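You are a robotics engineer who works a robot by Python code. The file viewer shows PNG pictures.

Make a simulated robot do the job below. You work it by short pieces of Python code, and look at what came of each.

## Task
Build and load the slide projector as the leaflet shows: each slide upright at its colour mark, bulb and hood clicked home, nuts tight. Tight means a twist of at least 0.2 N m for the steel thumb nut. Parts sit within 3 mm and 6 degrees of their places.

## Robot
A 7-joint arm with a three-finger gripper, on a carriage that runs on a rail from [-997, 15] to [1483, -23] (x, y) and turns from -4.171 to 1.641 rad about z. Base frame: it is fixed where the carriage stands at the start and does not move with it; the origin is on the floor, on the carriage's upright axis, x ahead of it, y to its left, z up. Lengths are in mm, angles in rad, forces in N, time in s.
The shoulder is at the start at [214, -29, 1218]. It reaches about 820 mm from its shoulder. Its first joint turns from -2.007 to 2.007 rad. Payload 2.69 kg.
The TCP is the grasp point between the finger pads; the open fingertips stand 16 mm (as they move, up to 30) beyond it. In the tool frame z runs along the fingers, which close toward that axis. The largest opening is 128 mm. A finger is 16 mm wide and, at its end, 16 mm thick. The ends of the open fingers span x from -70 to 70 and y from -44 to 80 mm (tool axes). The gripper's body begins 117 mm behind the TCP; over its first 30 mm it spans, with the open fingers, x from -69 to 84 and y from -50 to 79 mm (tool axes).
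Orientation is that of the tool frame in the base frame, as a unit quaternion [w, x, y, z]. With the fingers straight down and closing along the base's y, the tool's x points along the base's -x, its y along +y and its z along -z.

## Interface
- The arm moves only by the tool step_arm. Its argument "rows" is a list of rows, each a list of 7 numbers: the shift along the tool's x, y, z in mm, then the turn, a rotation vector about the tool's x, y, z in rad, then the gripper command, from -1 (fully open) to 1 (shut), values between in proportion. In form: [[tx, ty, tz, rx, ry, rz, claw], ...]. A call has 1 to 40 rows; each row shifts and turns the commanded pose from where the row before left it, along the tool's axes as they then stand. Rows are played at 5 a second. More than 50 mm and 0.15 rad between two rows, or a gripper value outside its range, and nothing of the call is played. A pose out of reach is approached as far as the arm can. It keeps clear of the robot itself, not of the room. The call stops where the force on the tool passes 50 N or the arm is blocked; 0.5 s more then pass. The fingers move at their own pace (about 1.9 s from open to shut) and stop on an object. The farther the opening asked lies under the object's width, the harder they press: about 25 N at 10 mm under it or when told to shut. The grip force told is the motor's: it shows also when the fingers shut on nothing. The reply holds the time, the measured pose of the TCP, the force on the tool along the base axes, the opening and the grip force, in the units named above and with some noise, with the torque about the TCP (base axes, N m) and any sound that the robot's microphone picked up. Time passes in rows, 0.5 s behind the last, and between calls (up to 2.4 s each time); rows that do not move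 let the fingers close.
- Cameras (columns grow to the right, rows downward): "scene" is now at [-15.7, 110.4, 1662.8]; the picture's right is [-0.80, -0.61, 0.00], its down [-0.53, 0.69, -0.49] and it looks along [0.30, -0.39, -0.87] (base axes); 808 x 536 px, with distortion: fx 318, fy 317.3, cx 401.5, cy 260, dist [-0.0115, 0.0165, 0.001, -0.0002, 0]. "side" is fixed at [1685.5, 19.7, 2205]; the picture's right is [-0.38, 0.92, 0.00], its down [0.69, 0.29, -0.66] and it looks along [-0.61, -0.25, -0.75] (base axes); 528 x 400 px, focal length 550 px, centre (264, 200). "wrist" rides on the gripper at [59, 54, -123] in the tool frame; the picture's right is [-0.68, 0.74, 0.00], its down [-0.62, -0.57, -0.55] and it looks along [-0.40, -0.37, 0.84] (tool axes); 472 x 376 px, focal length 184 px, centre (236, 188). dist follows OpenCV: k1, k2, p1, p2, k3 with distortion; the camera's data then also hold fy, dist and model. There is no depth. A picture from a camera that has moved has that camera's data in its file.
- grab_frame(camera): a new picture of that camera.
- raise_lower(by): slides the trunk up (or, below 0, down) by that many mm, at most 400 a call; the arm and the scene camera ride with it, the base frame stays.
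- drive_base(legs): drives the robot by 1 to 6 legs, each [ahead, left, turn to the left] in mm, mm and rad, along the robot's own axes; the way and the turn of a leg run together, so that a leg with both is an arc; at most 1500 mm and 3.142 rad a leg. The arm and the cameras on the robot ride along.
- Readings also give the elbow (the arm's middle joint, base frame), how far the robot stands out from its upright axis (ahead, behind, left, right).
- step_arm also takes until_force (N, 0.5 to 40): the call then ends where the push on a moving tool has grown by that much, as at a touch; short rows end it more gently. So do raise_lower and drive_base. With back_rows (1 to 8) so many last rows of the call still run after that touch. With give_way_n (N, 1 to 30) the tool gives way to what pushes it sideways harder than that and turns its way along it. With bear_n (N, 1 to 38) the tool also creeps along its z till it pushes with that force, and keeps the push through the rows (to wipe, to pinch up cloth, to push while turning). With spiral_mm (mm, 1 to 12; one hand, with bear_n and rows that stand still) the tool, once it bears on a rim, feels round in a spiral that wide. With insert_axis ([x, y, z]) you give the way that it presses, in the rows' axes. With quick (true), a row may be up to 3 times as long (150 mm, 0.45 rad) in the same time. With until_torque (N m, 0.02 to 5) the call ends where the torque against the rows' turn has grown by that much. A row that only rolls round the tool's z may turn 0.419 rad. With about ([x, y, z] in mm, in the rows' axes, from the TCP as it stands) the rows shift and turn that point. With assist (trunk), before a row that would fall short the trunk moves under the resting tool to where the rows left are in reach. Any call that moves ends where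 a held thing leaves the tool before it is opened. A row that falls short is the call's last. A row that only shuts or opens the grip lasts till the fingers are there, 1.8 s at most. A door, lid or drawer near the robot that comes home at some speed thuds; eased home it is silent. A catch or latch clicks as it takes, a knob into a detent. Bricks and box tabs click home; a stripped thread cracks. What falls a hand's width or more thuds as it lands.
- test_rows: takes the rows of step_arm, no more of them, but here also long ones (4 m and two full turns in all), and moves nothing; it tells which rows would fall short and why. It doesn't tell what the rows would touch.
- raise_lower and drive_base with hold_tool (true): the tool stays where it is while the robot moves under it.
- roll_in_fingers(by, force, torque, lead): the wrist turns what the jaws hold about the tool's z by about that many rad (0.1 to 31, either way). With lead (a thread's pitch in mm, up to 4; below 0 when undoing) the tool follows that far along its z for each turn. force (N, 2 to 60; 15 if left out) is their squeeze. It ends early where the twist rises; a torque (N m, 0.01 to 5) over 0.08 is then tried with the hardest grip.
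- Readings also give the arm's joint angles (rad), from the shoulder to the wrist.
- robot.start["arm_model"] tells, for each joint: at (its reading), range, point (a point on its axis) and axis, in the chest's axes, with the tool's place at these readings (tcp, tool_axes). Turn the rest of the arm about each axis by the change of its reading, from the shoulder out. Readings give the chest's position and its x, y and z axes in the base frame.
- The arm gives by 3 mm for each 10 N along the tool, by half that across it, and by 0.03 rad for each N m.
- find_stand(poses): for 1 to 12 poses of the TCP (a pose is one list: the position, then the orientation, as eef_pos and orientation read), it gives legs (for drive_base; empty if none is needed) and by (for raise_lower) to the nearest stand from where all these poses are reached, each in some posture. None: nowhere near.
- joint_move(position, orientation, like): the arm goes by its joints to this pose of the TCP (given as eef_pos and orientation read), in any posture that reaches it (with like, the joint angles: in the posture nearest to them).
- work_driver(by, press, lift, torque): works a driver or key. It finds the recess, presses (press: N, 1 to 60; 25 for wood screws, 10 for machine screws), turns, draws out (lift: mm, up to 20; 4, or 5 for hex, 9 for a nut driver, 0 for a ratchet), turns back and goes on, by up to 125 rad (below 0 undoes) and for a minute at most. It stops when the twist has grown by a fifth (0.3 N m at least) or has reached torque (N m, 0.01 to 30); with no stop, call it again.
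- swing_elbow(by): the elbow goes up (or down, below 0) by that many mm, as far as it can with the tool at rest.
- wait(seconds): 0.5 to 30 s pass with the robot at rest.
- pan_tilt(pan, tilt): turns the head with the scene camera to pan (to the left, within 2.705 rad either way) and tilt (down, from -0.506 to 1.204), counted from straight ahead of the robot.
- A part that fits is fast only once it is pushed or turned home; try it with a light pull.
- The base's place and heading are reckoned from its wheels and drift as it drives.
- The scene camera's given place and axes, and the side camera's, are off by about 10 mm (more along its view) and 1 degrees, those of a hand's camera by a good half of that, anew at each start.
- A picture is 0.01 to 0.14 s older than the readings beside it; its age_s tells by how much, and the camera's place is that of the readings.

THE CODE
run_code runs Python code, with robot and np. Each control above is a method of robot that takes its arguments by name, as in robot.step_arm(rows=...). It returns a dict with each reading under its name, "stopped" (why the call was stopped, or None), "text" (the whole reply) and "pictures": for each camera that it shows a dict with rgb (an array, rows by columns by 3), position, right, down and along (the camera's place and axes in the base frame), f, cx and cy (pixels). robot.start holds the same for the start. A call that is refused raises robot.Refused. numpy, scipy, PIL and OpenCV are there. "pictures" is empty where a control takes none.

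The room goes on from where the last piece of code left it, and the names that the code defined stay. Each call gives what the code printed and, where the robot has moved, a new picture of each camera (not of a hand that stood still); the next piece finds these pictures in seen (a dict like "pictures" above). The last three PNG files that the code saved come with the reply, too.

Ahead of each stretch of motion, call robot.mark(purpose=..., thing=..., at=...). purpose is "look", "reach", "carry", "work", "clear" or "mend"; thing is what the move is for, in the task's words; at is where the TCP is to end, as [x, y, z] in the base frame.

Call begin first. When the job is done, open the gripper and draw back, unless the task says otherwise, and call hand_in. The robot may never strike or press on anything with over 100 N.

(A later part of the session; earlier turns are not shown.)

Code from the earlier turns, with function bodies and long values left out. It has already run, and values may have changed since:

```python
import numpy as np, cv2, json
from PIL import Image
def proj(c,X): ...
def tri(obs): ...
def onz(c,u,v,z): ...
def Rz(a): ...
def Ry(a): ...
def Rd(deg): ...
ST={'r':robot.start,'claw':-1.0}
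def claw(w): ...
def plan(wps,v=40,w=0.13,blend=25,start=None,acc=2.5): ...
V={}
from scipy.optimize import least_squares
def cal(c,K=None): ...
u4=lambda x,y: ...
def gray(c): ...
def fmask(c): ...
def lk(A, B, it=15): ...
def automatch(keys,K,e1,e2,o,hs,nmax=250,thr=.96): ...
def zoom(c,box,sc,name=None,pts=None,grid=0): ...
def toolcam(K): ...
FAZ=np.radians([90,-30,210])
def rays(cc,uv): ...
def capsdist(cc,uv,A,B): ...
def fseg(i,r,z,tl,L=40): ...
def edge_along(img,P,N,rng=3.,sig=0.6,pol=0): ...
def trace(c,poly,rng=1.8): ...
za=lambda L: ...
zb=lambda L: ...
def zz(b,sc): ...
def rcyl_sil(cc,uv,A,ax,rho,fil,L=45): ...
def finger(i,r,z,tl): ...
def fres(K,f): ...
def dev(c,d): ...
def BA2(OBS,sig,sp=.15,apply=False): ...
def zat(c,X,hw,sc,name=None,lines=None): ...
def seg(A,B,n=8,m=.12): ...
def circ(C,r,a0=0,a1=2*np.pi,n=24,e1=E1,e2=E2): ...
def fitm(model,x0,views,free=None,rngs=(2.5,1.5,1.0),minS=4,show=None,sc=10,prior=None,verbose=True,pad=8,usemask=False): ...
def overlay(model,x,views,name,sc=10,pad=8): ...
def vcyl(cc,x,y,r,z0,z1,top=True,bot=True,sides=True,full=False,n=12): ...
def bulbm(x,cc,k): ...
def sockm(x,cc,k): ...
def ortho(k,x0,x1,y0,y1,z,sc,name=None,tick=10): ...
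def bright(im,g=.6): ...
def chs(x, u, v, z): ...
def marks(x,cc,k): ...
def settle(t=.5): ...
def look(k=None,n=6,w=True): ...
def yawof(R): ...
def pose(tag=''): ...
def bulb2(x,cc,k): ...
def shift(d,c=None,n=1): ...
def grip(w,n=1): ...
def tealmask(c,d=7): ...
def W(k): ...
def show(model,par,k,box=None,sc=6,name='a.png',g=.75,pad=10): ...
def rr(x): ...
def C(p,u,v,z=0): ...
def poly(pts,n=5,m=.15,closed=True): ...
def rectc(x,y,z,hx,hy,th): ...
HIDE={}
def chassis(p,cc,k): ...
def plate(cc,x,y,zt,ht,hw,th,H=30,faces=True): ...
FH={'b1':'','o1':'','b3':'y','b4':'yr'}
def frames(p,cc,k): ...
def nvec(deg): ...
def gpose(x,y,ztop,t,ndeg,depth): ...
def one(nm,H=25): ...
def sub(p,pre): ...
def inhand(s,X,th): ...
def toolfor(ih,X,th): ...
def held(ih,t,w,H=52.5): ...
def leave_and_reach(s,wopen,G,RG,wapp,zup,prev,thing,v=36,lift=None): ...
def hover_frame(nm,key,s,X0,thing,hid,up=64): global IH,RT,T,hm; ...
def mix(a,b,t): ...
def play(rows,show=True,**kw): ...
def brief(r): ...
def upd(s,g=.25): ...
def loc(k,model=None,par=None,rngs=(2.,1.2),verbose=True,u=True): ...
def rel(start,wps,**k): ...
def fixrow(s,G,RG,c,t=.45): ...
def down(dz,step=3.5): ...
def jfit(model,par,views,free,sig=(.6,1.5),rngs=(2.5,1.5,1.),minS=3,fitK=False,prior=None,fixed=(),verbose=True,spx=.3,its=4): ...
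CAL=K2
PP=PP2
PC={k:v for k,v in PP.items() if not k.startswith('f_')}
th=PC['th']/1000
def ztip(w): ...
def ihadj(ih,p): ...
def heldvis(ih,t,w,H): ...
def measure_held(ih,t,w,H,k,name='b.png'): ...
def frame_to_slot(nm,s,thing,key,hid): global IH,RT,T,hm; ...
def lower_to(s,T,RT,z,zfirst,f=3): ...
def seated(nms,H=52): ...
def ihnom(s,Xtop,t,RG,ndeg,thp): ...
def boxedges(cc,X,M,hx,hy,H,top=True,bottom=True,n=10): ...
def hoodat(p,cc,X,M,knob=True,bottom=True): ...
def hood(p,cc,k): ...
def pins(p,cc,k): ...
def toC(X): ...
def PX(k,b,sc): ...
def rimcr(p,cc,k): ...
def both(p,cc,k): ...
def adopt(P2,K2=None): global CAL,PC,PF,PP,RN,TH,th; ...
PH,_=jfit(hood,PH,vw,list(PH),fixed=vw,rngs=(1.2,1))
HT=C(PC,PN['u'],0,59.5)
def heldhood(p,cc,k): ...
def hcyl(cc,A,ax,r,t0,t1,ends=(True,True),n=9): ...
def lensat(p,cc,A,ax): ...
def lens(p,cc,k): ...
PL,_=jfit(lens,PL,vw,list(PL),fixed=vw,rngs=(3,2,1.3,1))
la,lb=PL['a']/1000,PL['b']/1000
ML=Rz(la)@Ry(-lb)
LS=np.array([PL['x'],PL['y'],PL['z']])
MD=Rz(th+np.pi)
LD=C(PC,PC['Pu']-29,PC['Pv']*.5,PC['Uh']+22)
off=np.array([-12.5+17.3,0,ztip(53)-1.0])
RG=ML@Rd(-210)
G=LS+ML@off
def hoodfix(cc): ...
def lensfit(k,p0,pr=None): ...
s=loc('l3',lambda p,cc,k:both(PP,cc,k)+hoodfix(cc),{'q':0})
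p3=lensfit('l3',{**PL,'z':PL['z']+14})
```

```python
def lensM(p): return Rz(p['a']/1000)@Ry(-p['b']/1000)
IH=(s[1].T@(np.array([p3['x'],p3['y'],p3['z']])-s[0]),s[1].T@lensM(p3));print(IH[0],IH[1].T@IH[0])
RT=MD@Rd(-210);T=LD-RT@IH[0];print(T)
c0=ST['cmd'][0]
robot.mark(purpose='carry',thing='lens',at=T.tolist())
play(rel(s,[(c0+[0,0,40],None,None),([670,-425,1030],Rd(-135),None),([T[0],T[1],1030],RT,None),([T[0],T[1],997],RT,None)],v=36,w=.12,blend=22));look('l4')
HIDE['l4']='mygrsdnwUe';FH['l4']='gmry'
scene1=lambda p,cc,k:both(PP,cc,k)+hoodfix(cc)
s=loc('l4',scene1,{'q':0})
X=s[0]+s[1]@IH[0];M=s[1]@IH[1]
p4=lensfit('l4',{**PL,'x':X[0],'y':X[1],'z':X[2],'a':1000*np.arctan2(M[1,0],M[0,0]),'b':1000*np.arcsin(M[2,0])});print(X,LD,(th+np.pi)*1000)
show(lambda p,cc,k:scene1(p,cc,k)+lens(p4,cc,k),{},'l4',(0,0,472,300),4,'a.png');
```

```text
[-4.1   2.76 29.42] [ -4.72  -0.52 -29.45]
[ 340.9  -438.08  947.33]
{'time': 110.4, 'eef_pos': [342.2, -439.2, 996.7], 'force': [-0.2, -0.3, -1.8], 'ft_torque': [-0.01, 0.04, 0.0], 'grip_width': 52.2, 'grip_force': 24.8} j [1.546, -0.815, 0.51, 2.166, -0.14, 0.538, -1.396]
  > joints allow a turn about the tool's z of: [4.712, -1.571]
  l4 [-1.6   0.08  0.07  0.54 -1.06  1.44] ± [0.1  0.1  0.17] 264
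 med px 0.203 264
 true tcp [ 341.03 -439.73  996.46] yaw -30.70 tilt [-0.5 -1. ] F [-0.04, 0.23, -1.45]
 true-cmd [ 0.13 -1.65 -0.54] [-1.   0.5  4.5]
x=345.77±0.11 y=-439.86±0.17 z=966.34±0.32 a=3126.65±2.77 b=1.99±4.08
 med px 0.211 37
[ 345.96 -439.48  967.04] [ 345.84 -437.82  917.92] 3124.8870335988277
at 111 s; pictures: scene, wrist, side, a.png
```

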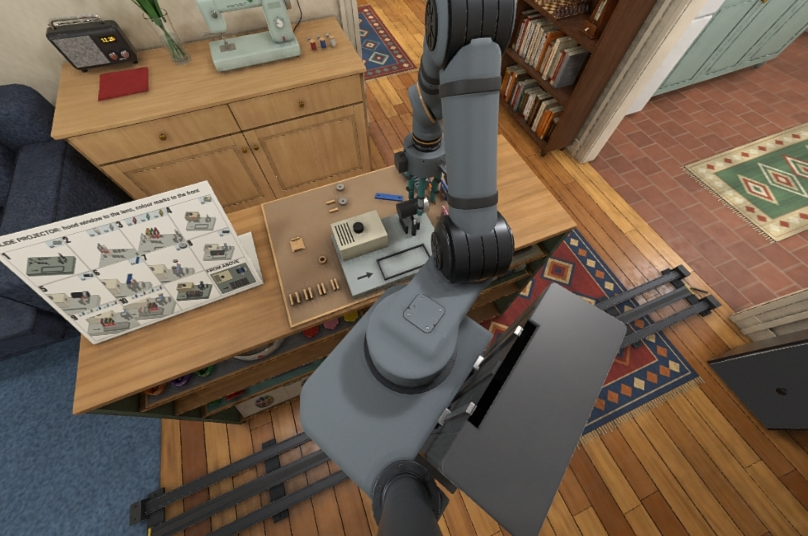

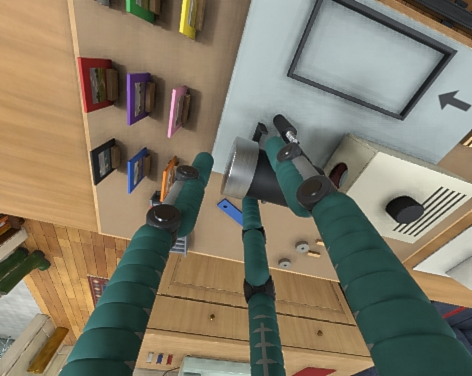

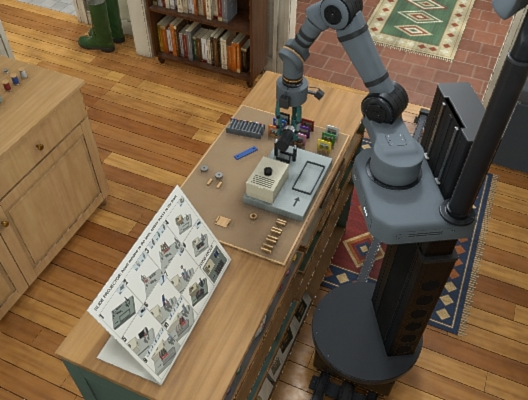

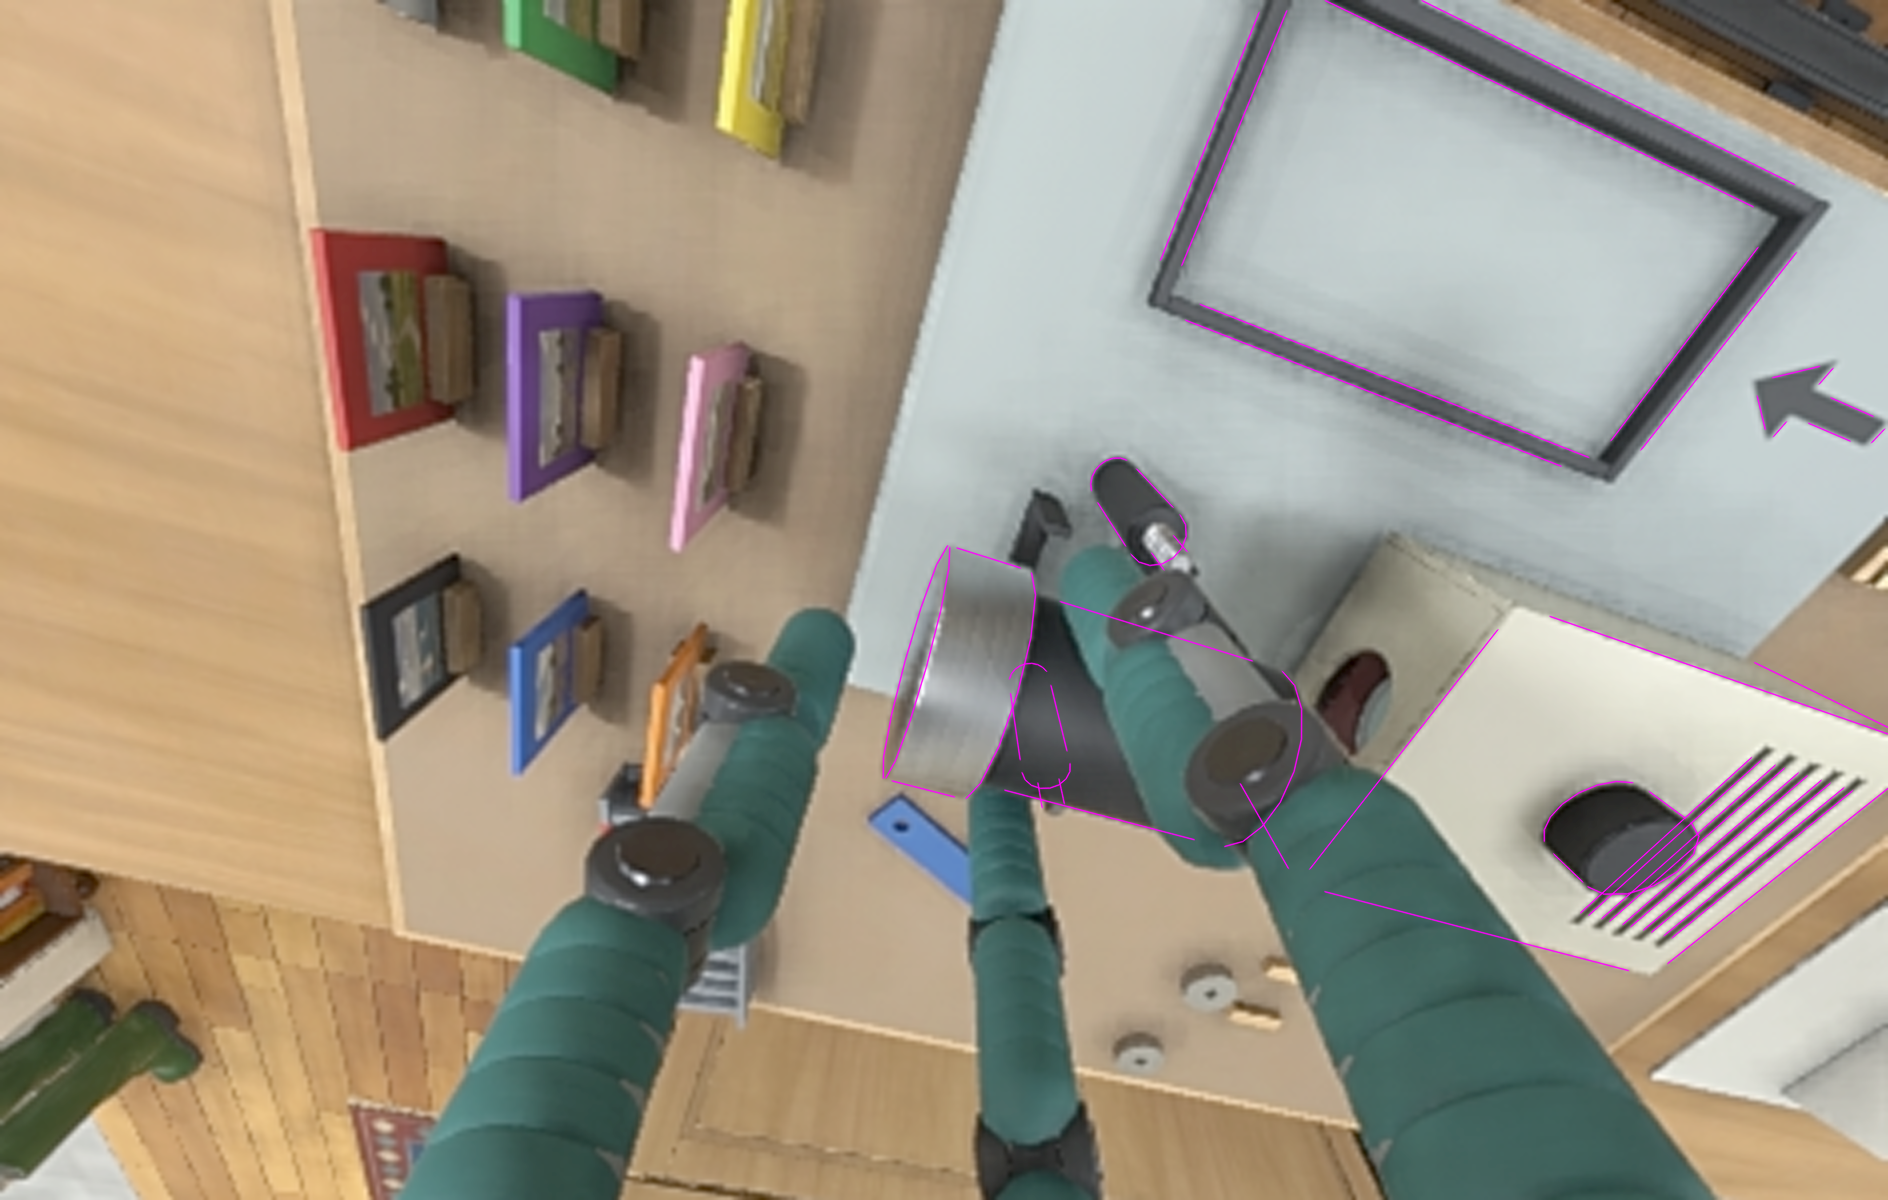

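```python
tc=toolcam(CAL)
def capP(i,r,h,z):
    u=np.array([np.cos(FAZ[i]),np.sin(FAZ[i]),0]);t=np.array([-u[1],u[0],0])*(-1 if i==0 else 1);return u*r+t*h+[0,0,z],u
for uv1,uv2 in(((1152,607),(748,682)),((1245,752),(657,860))):
    o=least_squares(lambda x:np.r_[proj(tc,capP(0,*x)[0])[0]-u4(*uv1),proj(tc,capP(1,*x)[0])[0]-u4(*uv2)],[40,10,-10]);print(o.x,o.fun)
    if uv1[0]==1152:kn=o.x
cs=[]
for i in(0,1):
    X,u=capP(i,kn[0],kn[1]-1.2,kn[2]);cs+=[circ(X,r,e1=u,e2=np.array([0,0,1.])) for r in(6.5,8)]
    X,u=capP(i,kn[0],-kn[1]+1.2,kn[2]);cs+=[circ(X,r,e1=u,e2=np.array([0,0,1.])) for r in(8,)]
im=bright(zoom(V['l4'],(160,125,330,195),10))
for c in cs: cv2.polylines(im,[np.round(((proj(tc,c)-[160,125]+.5)*10-.5)*16).astype(np.int32)],False,(255,0,255),1,cv2.LINE_AA,4)
Image.fromarray(im).save('a.png')
a=PX('y3',(10,0),7);b=PX('r5',(60,0),7);c=PX('l4',(0,0),4);d=PX('h2',(0,0),4)
print(toC(tri([a(630,610),b(602,720),d(1443,95)])[0]),toC(tri([a(378,902),b(303,1010),PX('o1',(25,5),9)(488,1352)])[0]),toC(onz(*c(1057,527),PC['Z']+32)))
```

```text
[41.47  6.73 -8.53] [-0.17 -0.84  0.18  0.9 ]
[ 41.88   8.93 -53.29] [ 0.09  0.53 -0.1  -0.59]
[-157.82   23.61   31.52] [-193.45  -24.62   31.41] [-192.75   24.11   32.  ]
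at 111 s; pictures: a.png
```

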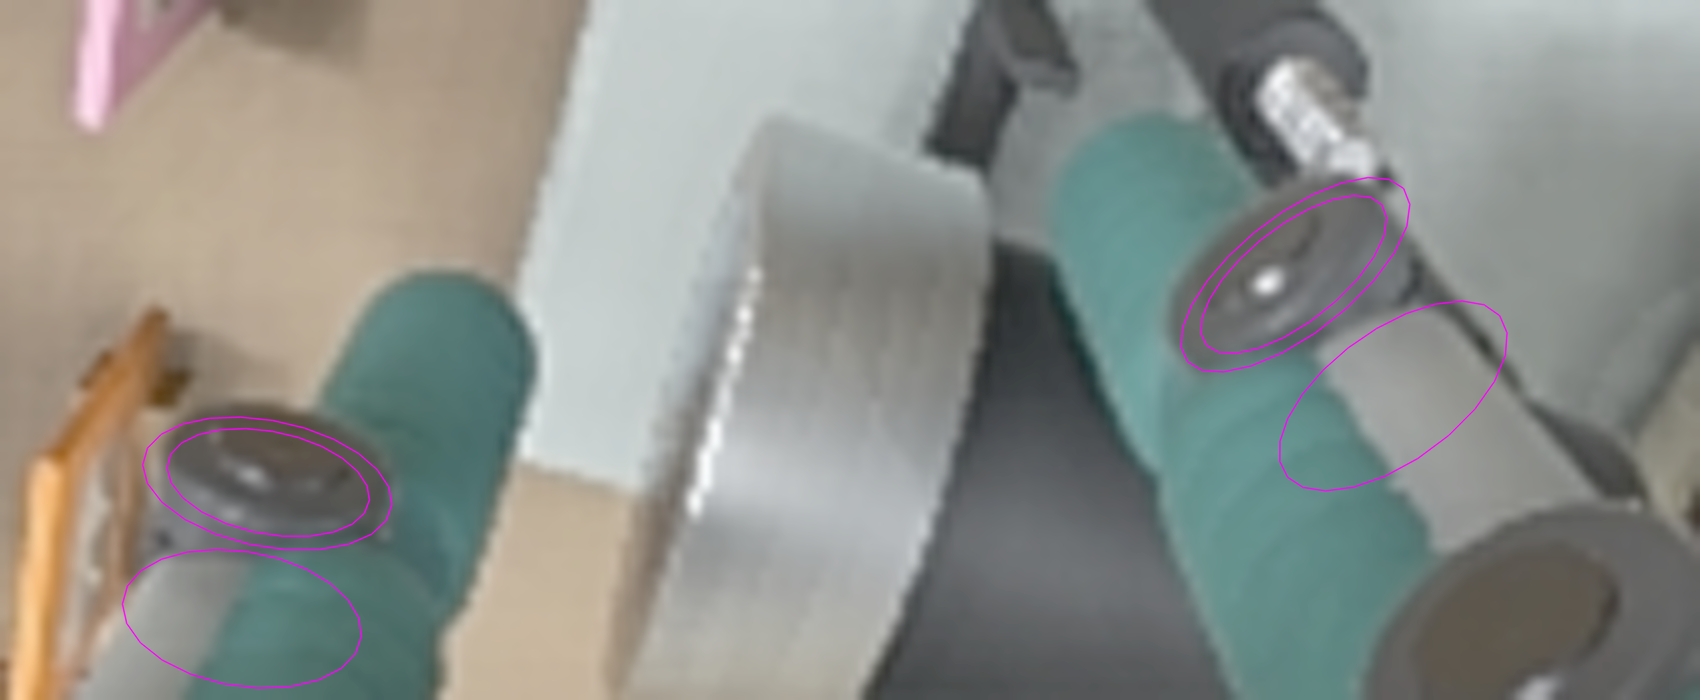

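```python
T=np.array([LD[0]-4.75-.1,-437.75,950.6])
robot.mark(purpose='carry',thing='lens',at=T.tolist())
rows=fixrow(s,[T[0],T[1],991],RT,ST['claw'],.6)
r=play(rows+down(30,5),until_force=3);look('l5');HIDE['l5']=HIDE['l4'];FH['l5']='gmry';s=loc('l5',scene1,{'q':0});print(T-s[0])
```

```text
{'time': 112.8, 'eef_pos': [340.8, -437.9, 962.0], 'force': [-0.5, -0.3, -2.0], 'ft_torque': [-0.06, 0.02, 0.02], 'grip_width': 52.2, 'grip_force': 25.1} j [1.553, -0.822, 0.618, 2.182, -0.103, 0.393, -1.356]
  > joints allow a turn about the tool's z of: [4.538, -1.571]
  l5 [-0.13  0.03  0.27 -0.37  0.18  2.63] ± [0.07 0.09 0.17] 189
 med px 0.189 189
 true tcp [ 340.62 -437.66  961.06] yaw -30.66 tilt [-2.  -3.3] F [-0.01, -0.19, -1.62]
 true-cmd [-0.33 -0.68 -0.19] [-3.8  2.2  7.1]
[  0.37  -0.09 -10.46]
at 113 s; pictures: scene, wrist, side
```

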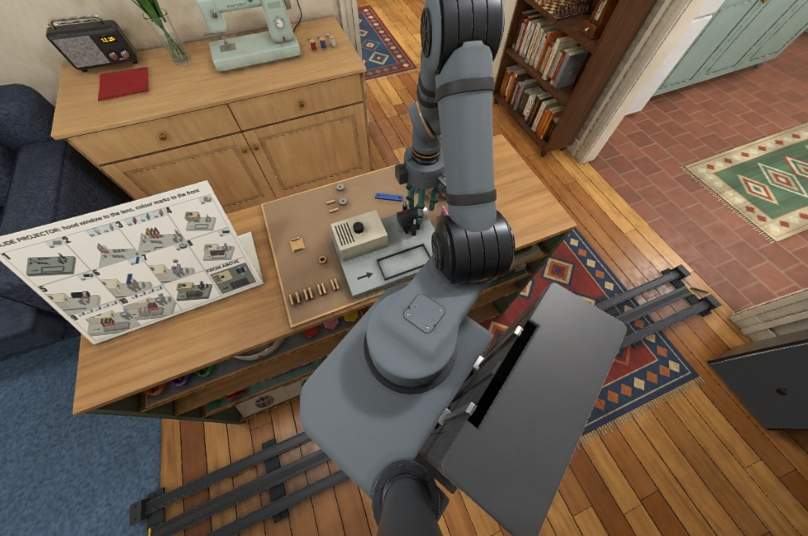

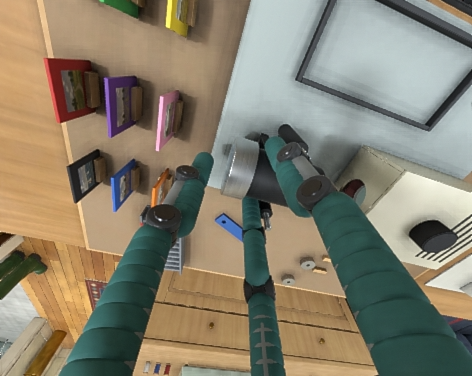

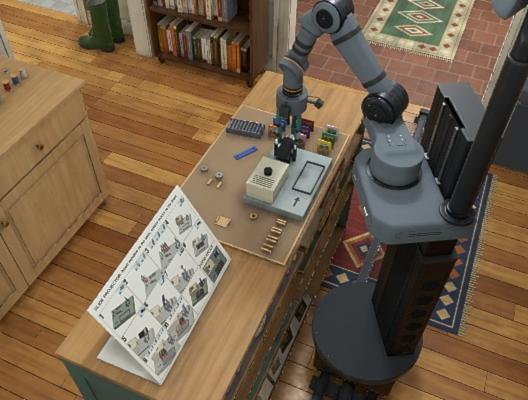

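```python
r=play(shift([.2,0,-3])+down(11,2.2),until_force=2.5);look('l6');HIDE['l6']=HIDE['l4'];FH['l6']='gmry';s=loc('l6',scene1,{'q':0});print(T-s[0])
X=s[0]+s[1]@IH[0];p6=lensfit('l6',{**p4,'x':X[0],'y':X[1],'z':X[2]-.5});print(LD)
show(lambda p,cc,k:scene1(p,cc,k)+lens(p6,cc,k),{},'l6',(170,100,350,250),7,'a.png');
```

```text
{'time': 115.1, 'eef_pos': [342.5, -437.5, 952.9], 'force': [0.1, 0.1, 0.1], 'ft_torque': [0.03, 0.01, -0.01], 'grip_width': 52.2, 'grip_force': 25.0} j [1.604, -0.888, 0.667, 2.154, -0.094, 0.368, -1.337]
  > joints allow a turn about the tool's z of: [4.538, -1.571]
  > stopped in row 6: the force on the tool changed by as much as was asked; the commanded pose now lies on the row's line, as far along as the tool got
  l6 [-0.42  0.46  0.24  0.82  1.12  2.57] ± [0.07 0.08 0.17] 174
 med px 0.235 174
 true tcp [ 340.43 -437.46  951.42] yaw -30.66 tilt [-2.2 -3.2] F [0.25, -0.14, -0.57]
[ 0.56 -0.29 -0.82]
x=344.88±0.13 y=-437.08±0.16 z=922.07±0.31 a=3117.36±2.67 b=9.60±4.33
 med px 0.096 32
[ 345.84 -437.82  917.92]
at 116 s; pictures: scene, wrist, side, a.png
```

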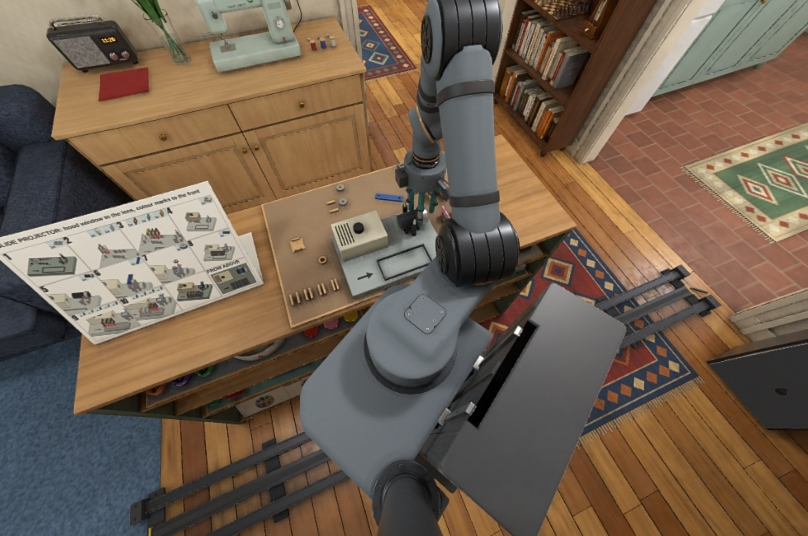

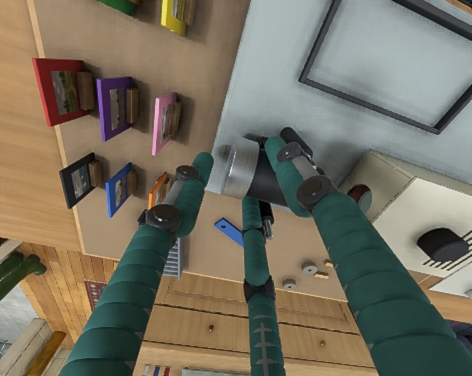

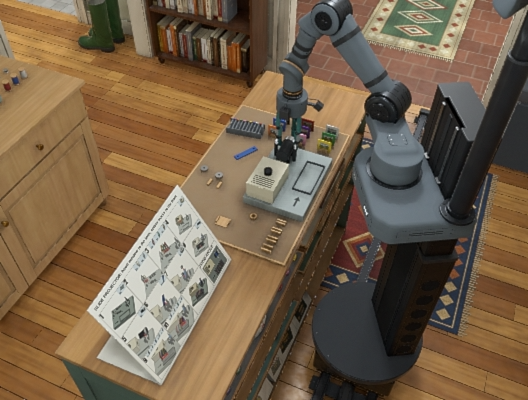

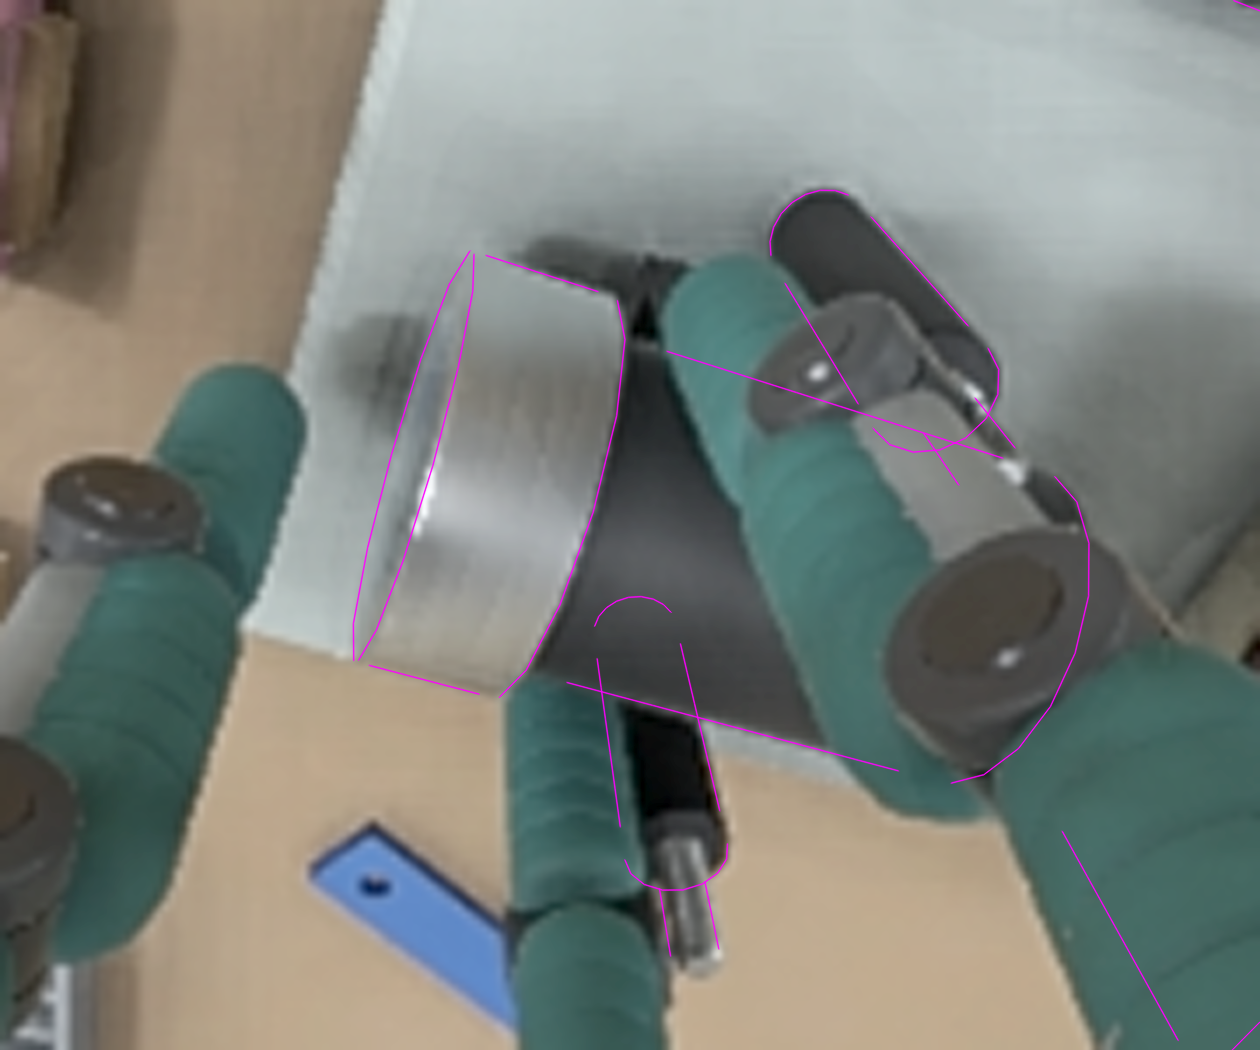

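```python
robot.mark(purpose='clear',thing='lens',at=[339.5,-437.5,1000])
play(shift([0,0,.6],claw(57.5)));look('l7',w=False);HIDE['l7']=HIDE['l4'];FH['l7']='gmry';s=loc('l7',scene1,{'q':0})
p7=lensfit('l7',{**p6,'z':918.5,'b':0});print(LD)
show(lambda p,cc,k:lens(p7,cc,k),{},'l7',(170,100,350,250),6,'a.png');
def strapat(p,cc,X,M,bottom=True):
    out=boxedges(cc,X,M,p['hl'],p['hw'],p['t'],bottom=bottom,n=8)
    out=[c for c in out if abs((c[0]-c[-1])@M[:,2])<.5]
    for sg in(1,-1): out.append(circ(X+M@[sg*p['hd'],0,0],p['hr'],n=10,e1=M[:,0],e2=M[:,1]))
    return out
def strap(p,cc,k): return strapat(p,cc,np.array([p['x'],p['y'],p['z']]),Rz(p['a']/1000))
h1=tri([(cal(W('o1')),*u4(605,814)),(cal(W('b1')),*u4(165,250)),(cal(W('m3')),38,15),(cal(W('y3')),145,211)]);h2=tri([(cal(W('o1')),*u4(477,762)),(cal(W('l4')),*u4(900,826)),(cal(W('y3')),105,183)]);print(h1,h2)
m=(h1[0]+h2[0])/2;d=h1[0]-h2[0]
PB=dict(x=m[0],y=m[1],z=863,a=1000*np.arctan2(d[1],d[0]),hl=43,hw=9.5,t=4,hd=34.2,hr=3.4)
vw=['o1','b1','m3','m4','y3','y4','g3','g4','r3','r5','l4']
PB,_=jfit(strap,PB,vw,list(PB),fixed=vw,rngs=(2,1.2,.9))
Image.fromarray(np.hstack([show(strap,PB,'b1',(0,0,70,85),9,None),show(strap,PB,'r5',(110,165,195,250),9,None)])).save('b.png')
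```

```text
{'time': 116.2, 'eef_pos': [342.4, -437.7, 953.3], 'force': [-0.2, 0.7, 0.3], 'ft_torque': [-0.02, -0.02, 0.02], 'grip_width': 57.9, 'grip_force': 0.1} j [1.604, -0.887, 0.665, 2.154, -0.096, 0.372, -1.337]
  > joints allow a turn about the tool's z of: [4.538, -1.571]
  l7 [-0.48  0.45  0.2   1.18  0.46  2.76] ± [0.07 0.09 0.18] 157
 med px 0.224 157
 true tcp [ 340.36 -437.66  951.68] yaw -30.64 tilt [-1.7 -2.8] F None
 true-cmd [-0.07 -0.2  -0.34] [ 0.4 -0.5  0.3]
x=345.05±0.11 y=-437.22±0.16 z=918.21±0.29 a=3122.61±3.44 b=-1.11±3.69
 med px 0.145 37
[ 345.84 -437.82  917.92]
(array([ 413.53, -597.37,  869.11]), [[-0.2, -0.2], [-0.1, -0.2], [-0.7, 1.2], [-0.0, -0.4]]) (array([ 352.09, -565.46,  864.  ]), [[0.0, -0.4], [-0.0, -0.2], [-0.1, 0.7]])
x=382.73±0.09 y=-581.74±0.17 z=864.09±0.18 a=-449.50±2.23 hl=45.13±0.05 hw=9.48±0.12 t=4.40±0.21 hd=34.06±0.09 hr=3.17±0.06
 med px 0.208 351
at 116 s; pictures: scene, wrist, side, a.png, b.png
```

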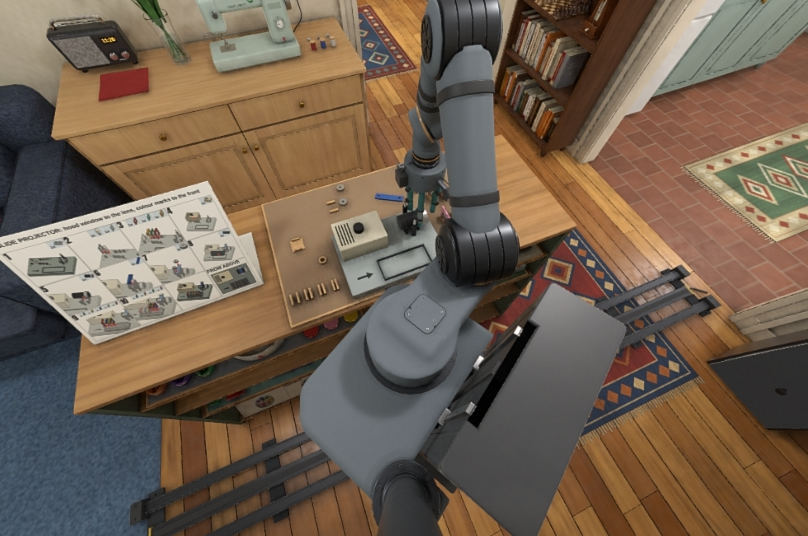

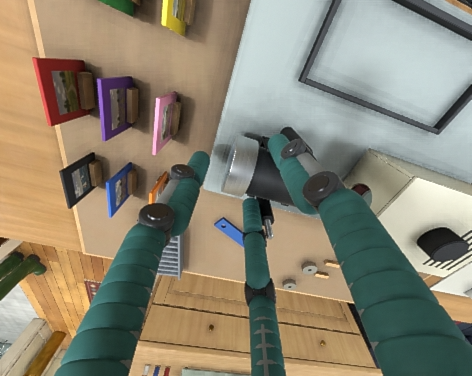

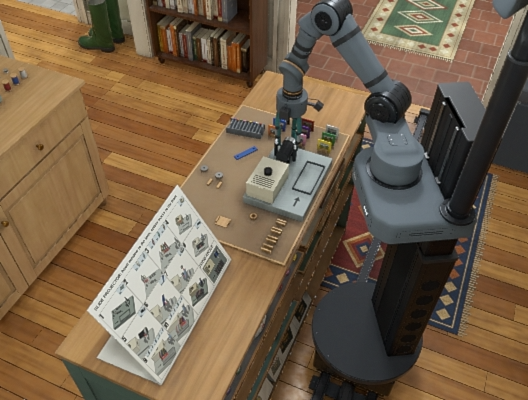

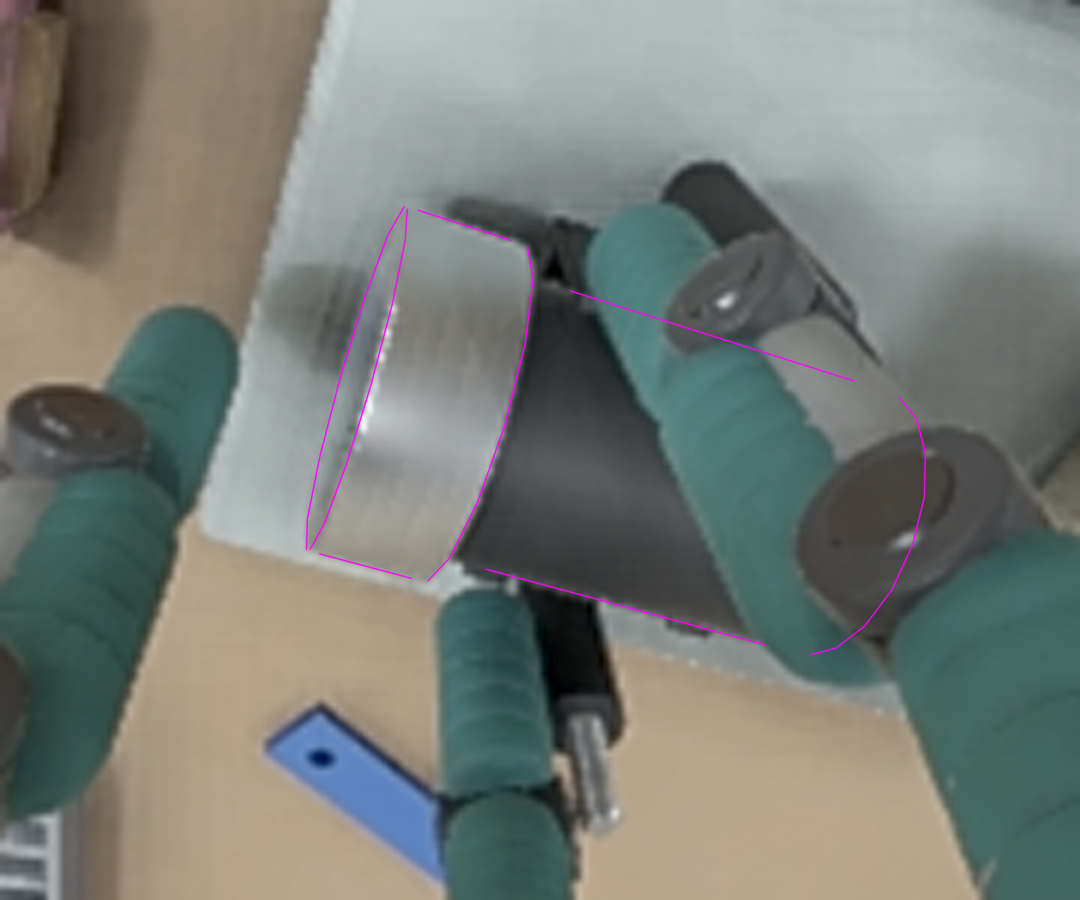

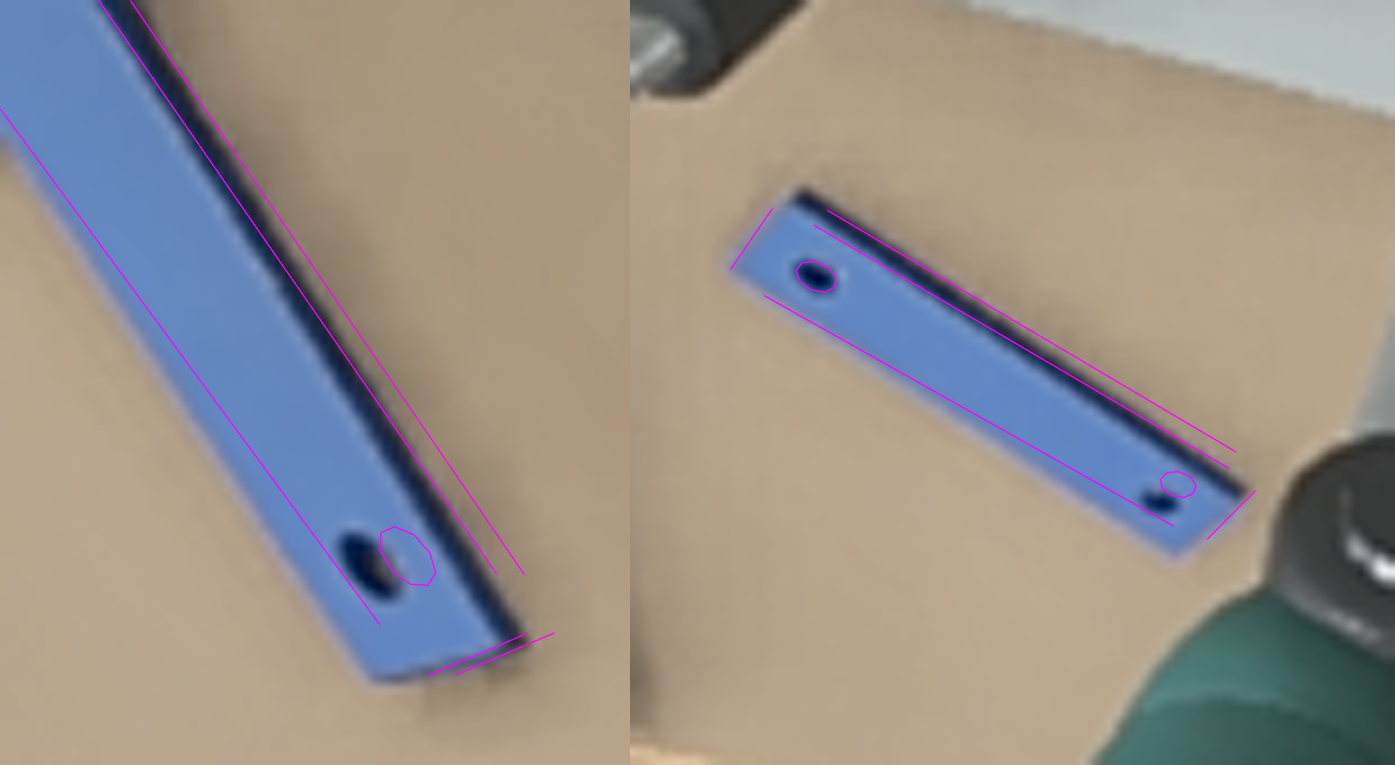

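```python
ha=onz(cal(W('b1')),*u4(165,250),864.5);hb=h2[0];m=(ha+hb)/2;d=ha-hb
PB=dict(x=m[0],y=m[1],z=864.3,a=1000*np.arctan2(d[1],d[0]),hl=45,hw=9.8,t=4.5,hd=34.1,hr=3.3)
PB,_=jfit(strap,PB,vw,list(PB),fixed=vw,rngs=(1.5,1.1,.9))
Image.fromarray(np.hstack([show(strap,PB,'b1',(0,0,70,85),9,None),show(strap,PB,'r5',(110,165,195,250),9,None)])).save('b.png')
```

```text
x=381.64±0.08 y=-583.76±0.13 z=864.45±0.15 a=-535.22±1.33 hl=44.99±0.04 hw=9.95±0.06 t=4.93±0.11 hd=34.09±0.06 hr=3.25±0.04
 med px 0.097 520
at 116 s; pictures: b.png
```

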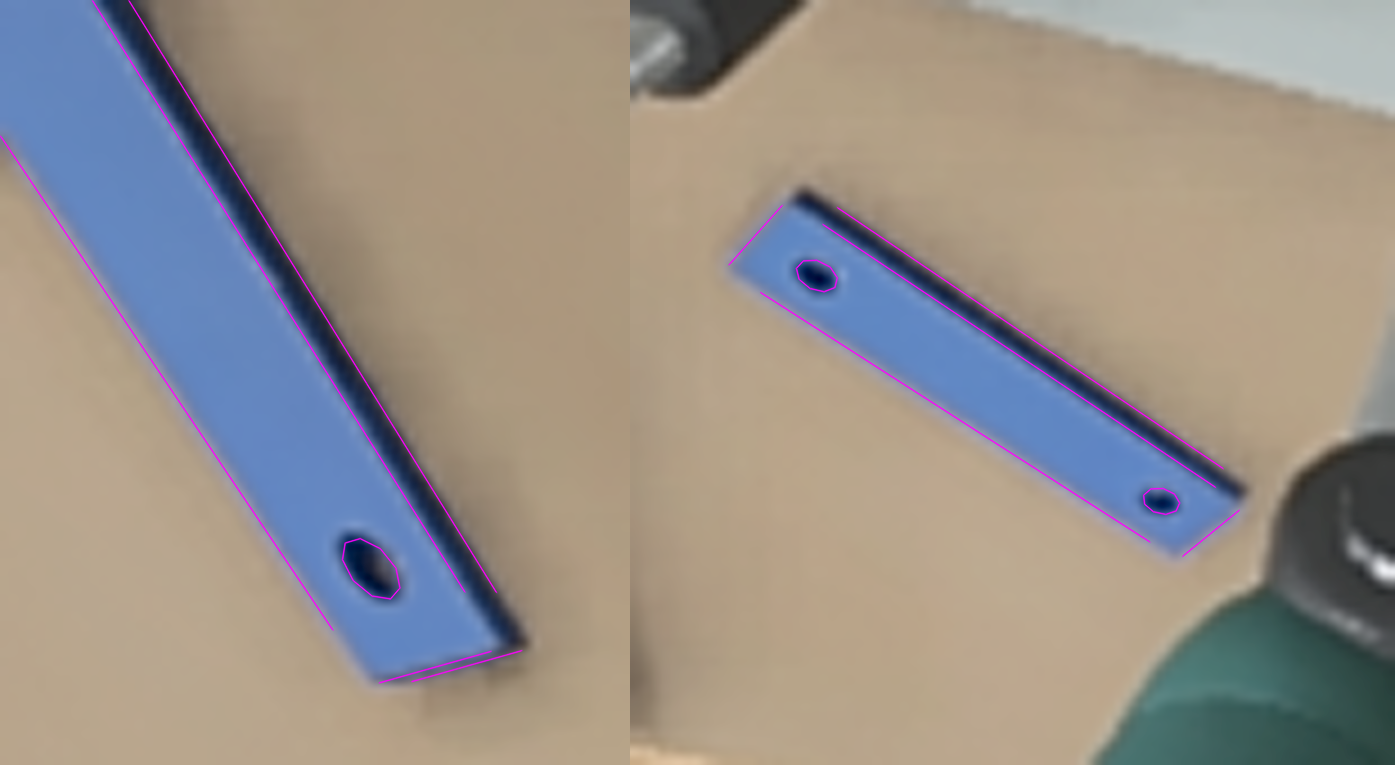

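```python
sa_=np.degrees(PB['a']/1000);nd=sa_+270;RG=Rd(nd-210)
G=np.array([PB['x'],PB['y'],859.5+ztip(44)])-6.0*nvec(nd);print(G,nd)
robot.mark(purpose='clear',thing='lens',at=[339,-437.6,1002])
c0=ST['cmd'][0]
rows=rel(s,[(c0+[-1,0,14],None,None),(c0+[-1,0,56],None,None),([G[0],G[1],1000],RG,claw(44)),(G+[0,0,9],RG,None)],v=32,blend=9)
play(rows[:4],show=False) if False else None
robot.mark(purpose='reach',thing='strap',at=G.tolist())
play(rows);look('s1');HIDE['s1']='mygrswRPUae';FH['s1']='gmry'
m_=lambda p,cc,k:both(PP,cc,k)+strap(PB,cc,k)
s=loc('s1',m_,{'q':0});print(G-s[0]);show(m_,{},'s1',(0,0,472,300),4,'a.png');
```

```text
[ 384.7  -578.6   889.47] 239.33416003640912
{'time': 119.9, 'eef_pos': [384.6, -579.8, 897.3], 'force': [0.5, 0.0, -0.5], 'ft_torque': [0.01, 0.01, 0.03], 'grip_width': 43.9, 'grip_force': 0.1} j [1.332, -0.71, 1.023, 1.564, -0.164, 0.648, -2.365]
  > joints allow a turn about the tool's z of: [5.411, -0.524]
  s1 [ 0.18  1.06 -1.23  0.36  0.73  2.88] ± [0.1  0.08 0.22] 103
 med px 0.171 103
 true tcp [ 383.57 -579.57  897.87] yaw 29.42 tilt [3.4 2. ] F [-0.29, -0.25, -0.01]
 true-cmd [-1.14 -0.97 -0.6 ] [ 2.  -3.5  1.5]
[ 1.14  0.97 -8.4 ]
at 120 s; pictures: scene, wrist, side, a.png
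```

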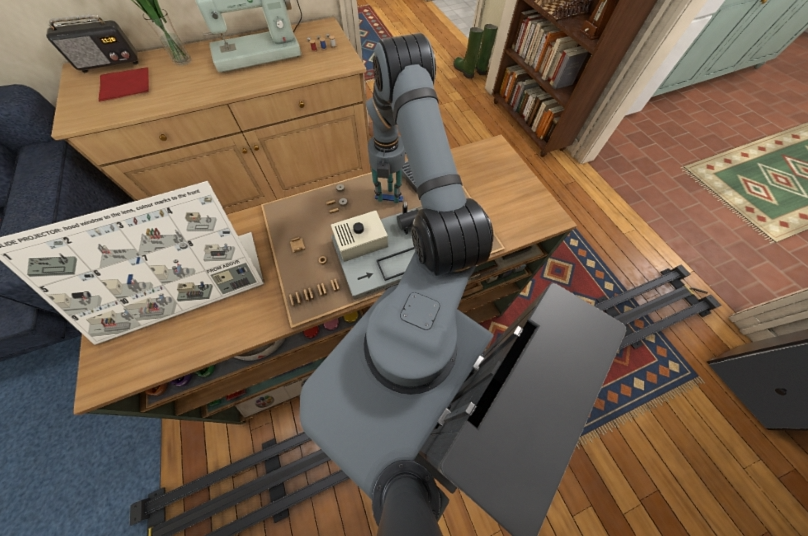

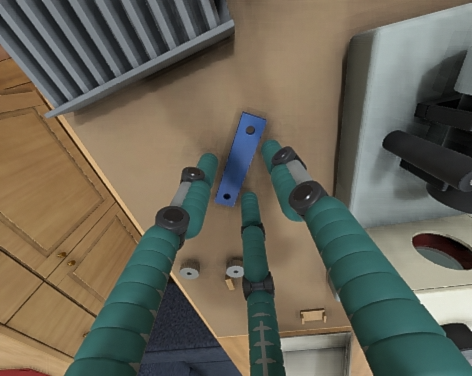

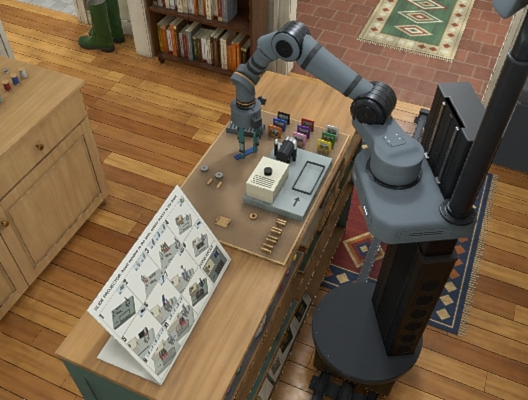

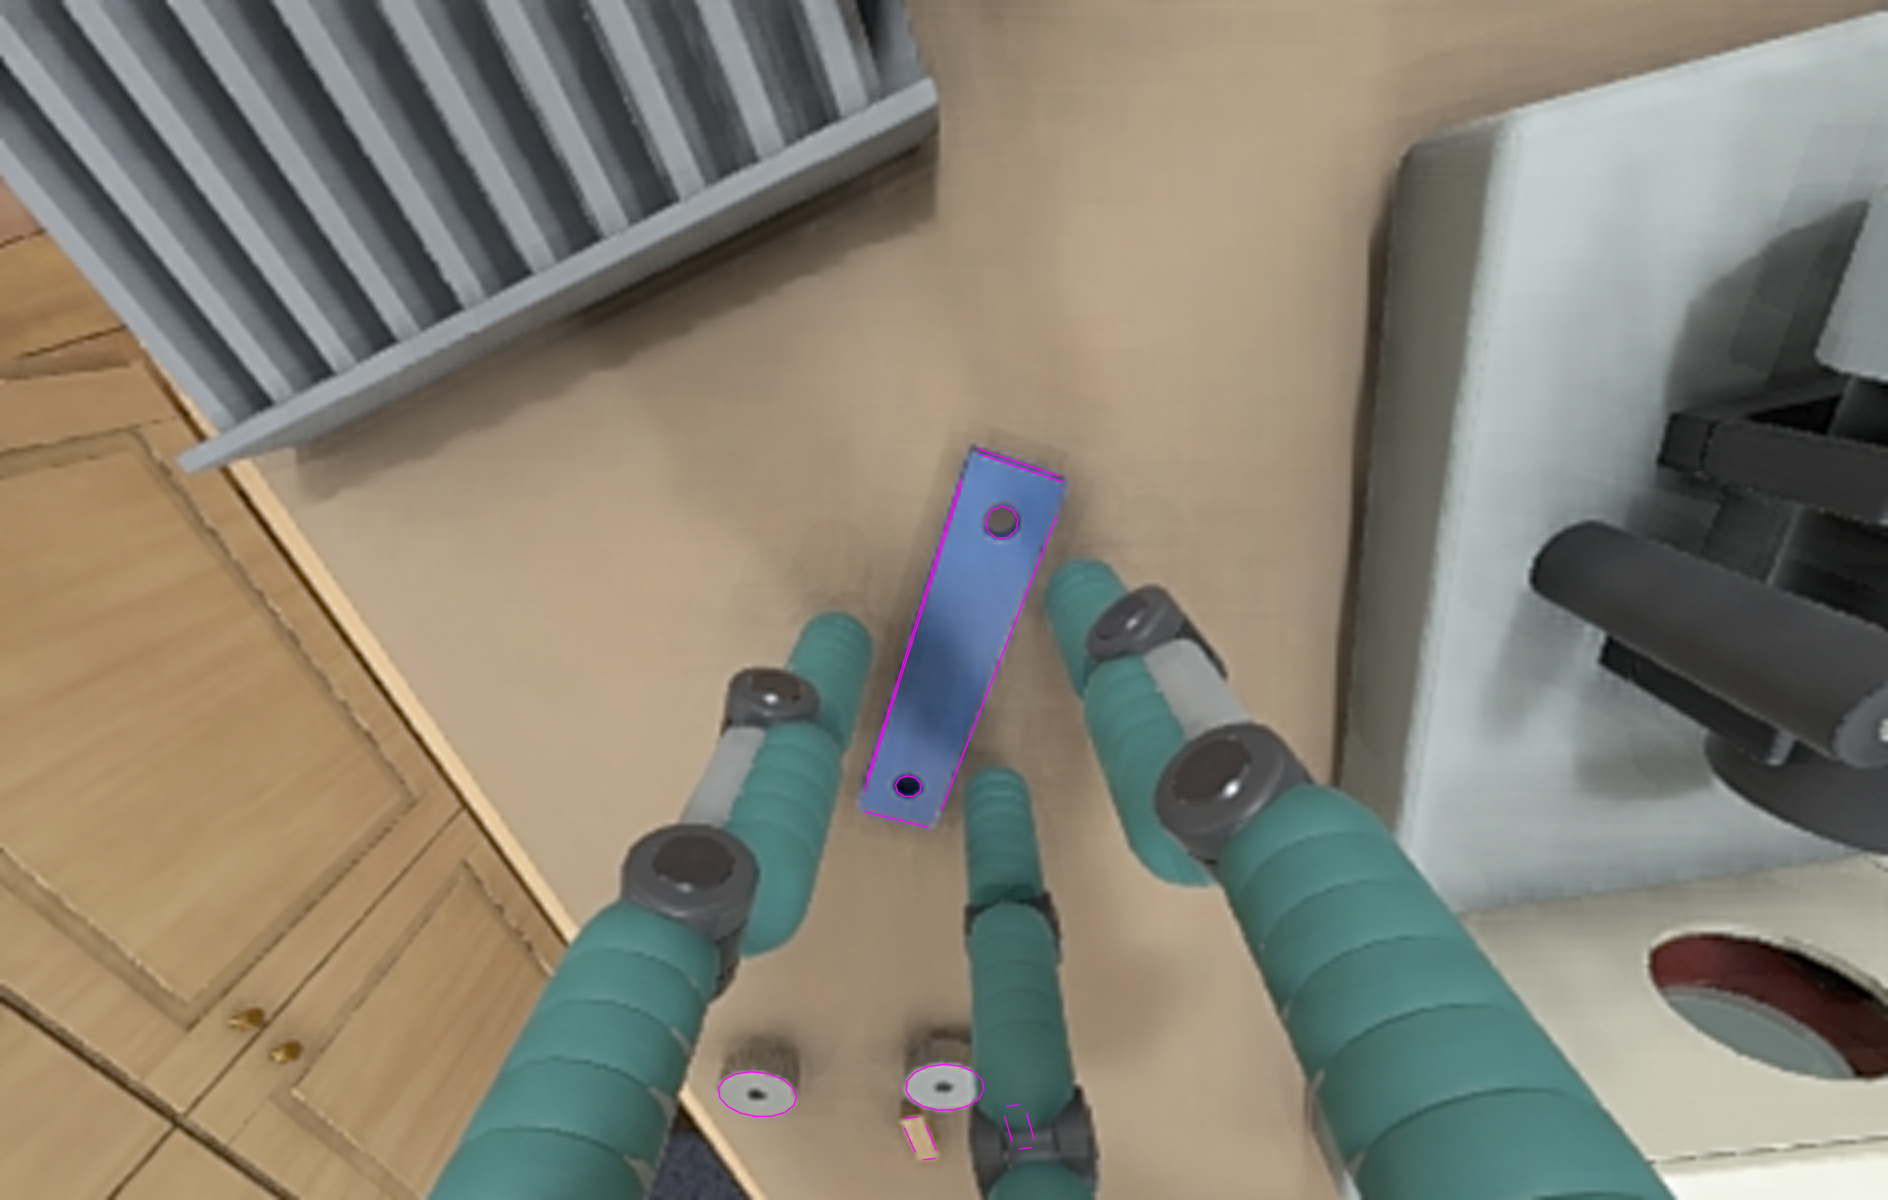

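```python
robot.mark(purpose='reach',thing='strap',at=G.tolist())
rows=fixrow(s,G+[0,0,5],RG,ST['claw'],.6)
r=play(rows+down(9,2.2),until_force=2.5);look('s2');HIDE['s2']=HIDE['s1'];FH['s2']='gmry';s=loc('s2',m_,{'q':0});print(G-s[0])
```

```text
{'time': 122.1, 'eef_pos': [386.3, -579.2, 888.5], 'force': [0.1, -0.6, -0.9], 'ft_torque': [-0.04, 0.04, -0.01], 'grip_width': 43.9, 'grip_force': 0.0} j [1.356, -0.747, 1.045, 1.546, -0.162, 0.639, -2.351]
  > joints allow a turn about the tool's z of: [5.411, -0.524]
  > stopped in row 6: the force on the tool changed by as much as was asked; the commanded pose now lies on the row's line, as far along as the tool got
  s2 [-0.68 -0.28 -0.32 -0.41  0.25  1.62] ± [0.09 0.07 0.2 ] 103
 med px 0.143 103
 true tcp [ 385.3  -579.04  888.17] yaw 29.35 tilt [3.9 1.9] F [-0.31, -0.23, 0.46]
[-0.6   0.43  1.3 ]
at 123 s; pictures: scene, wrist, side
```

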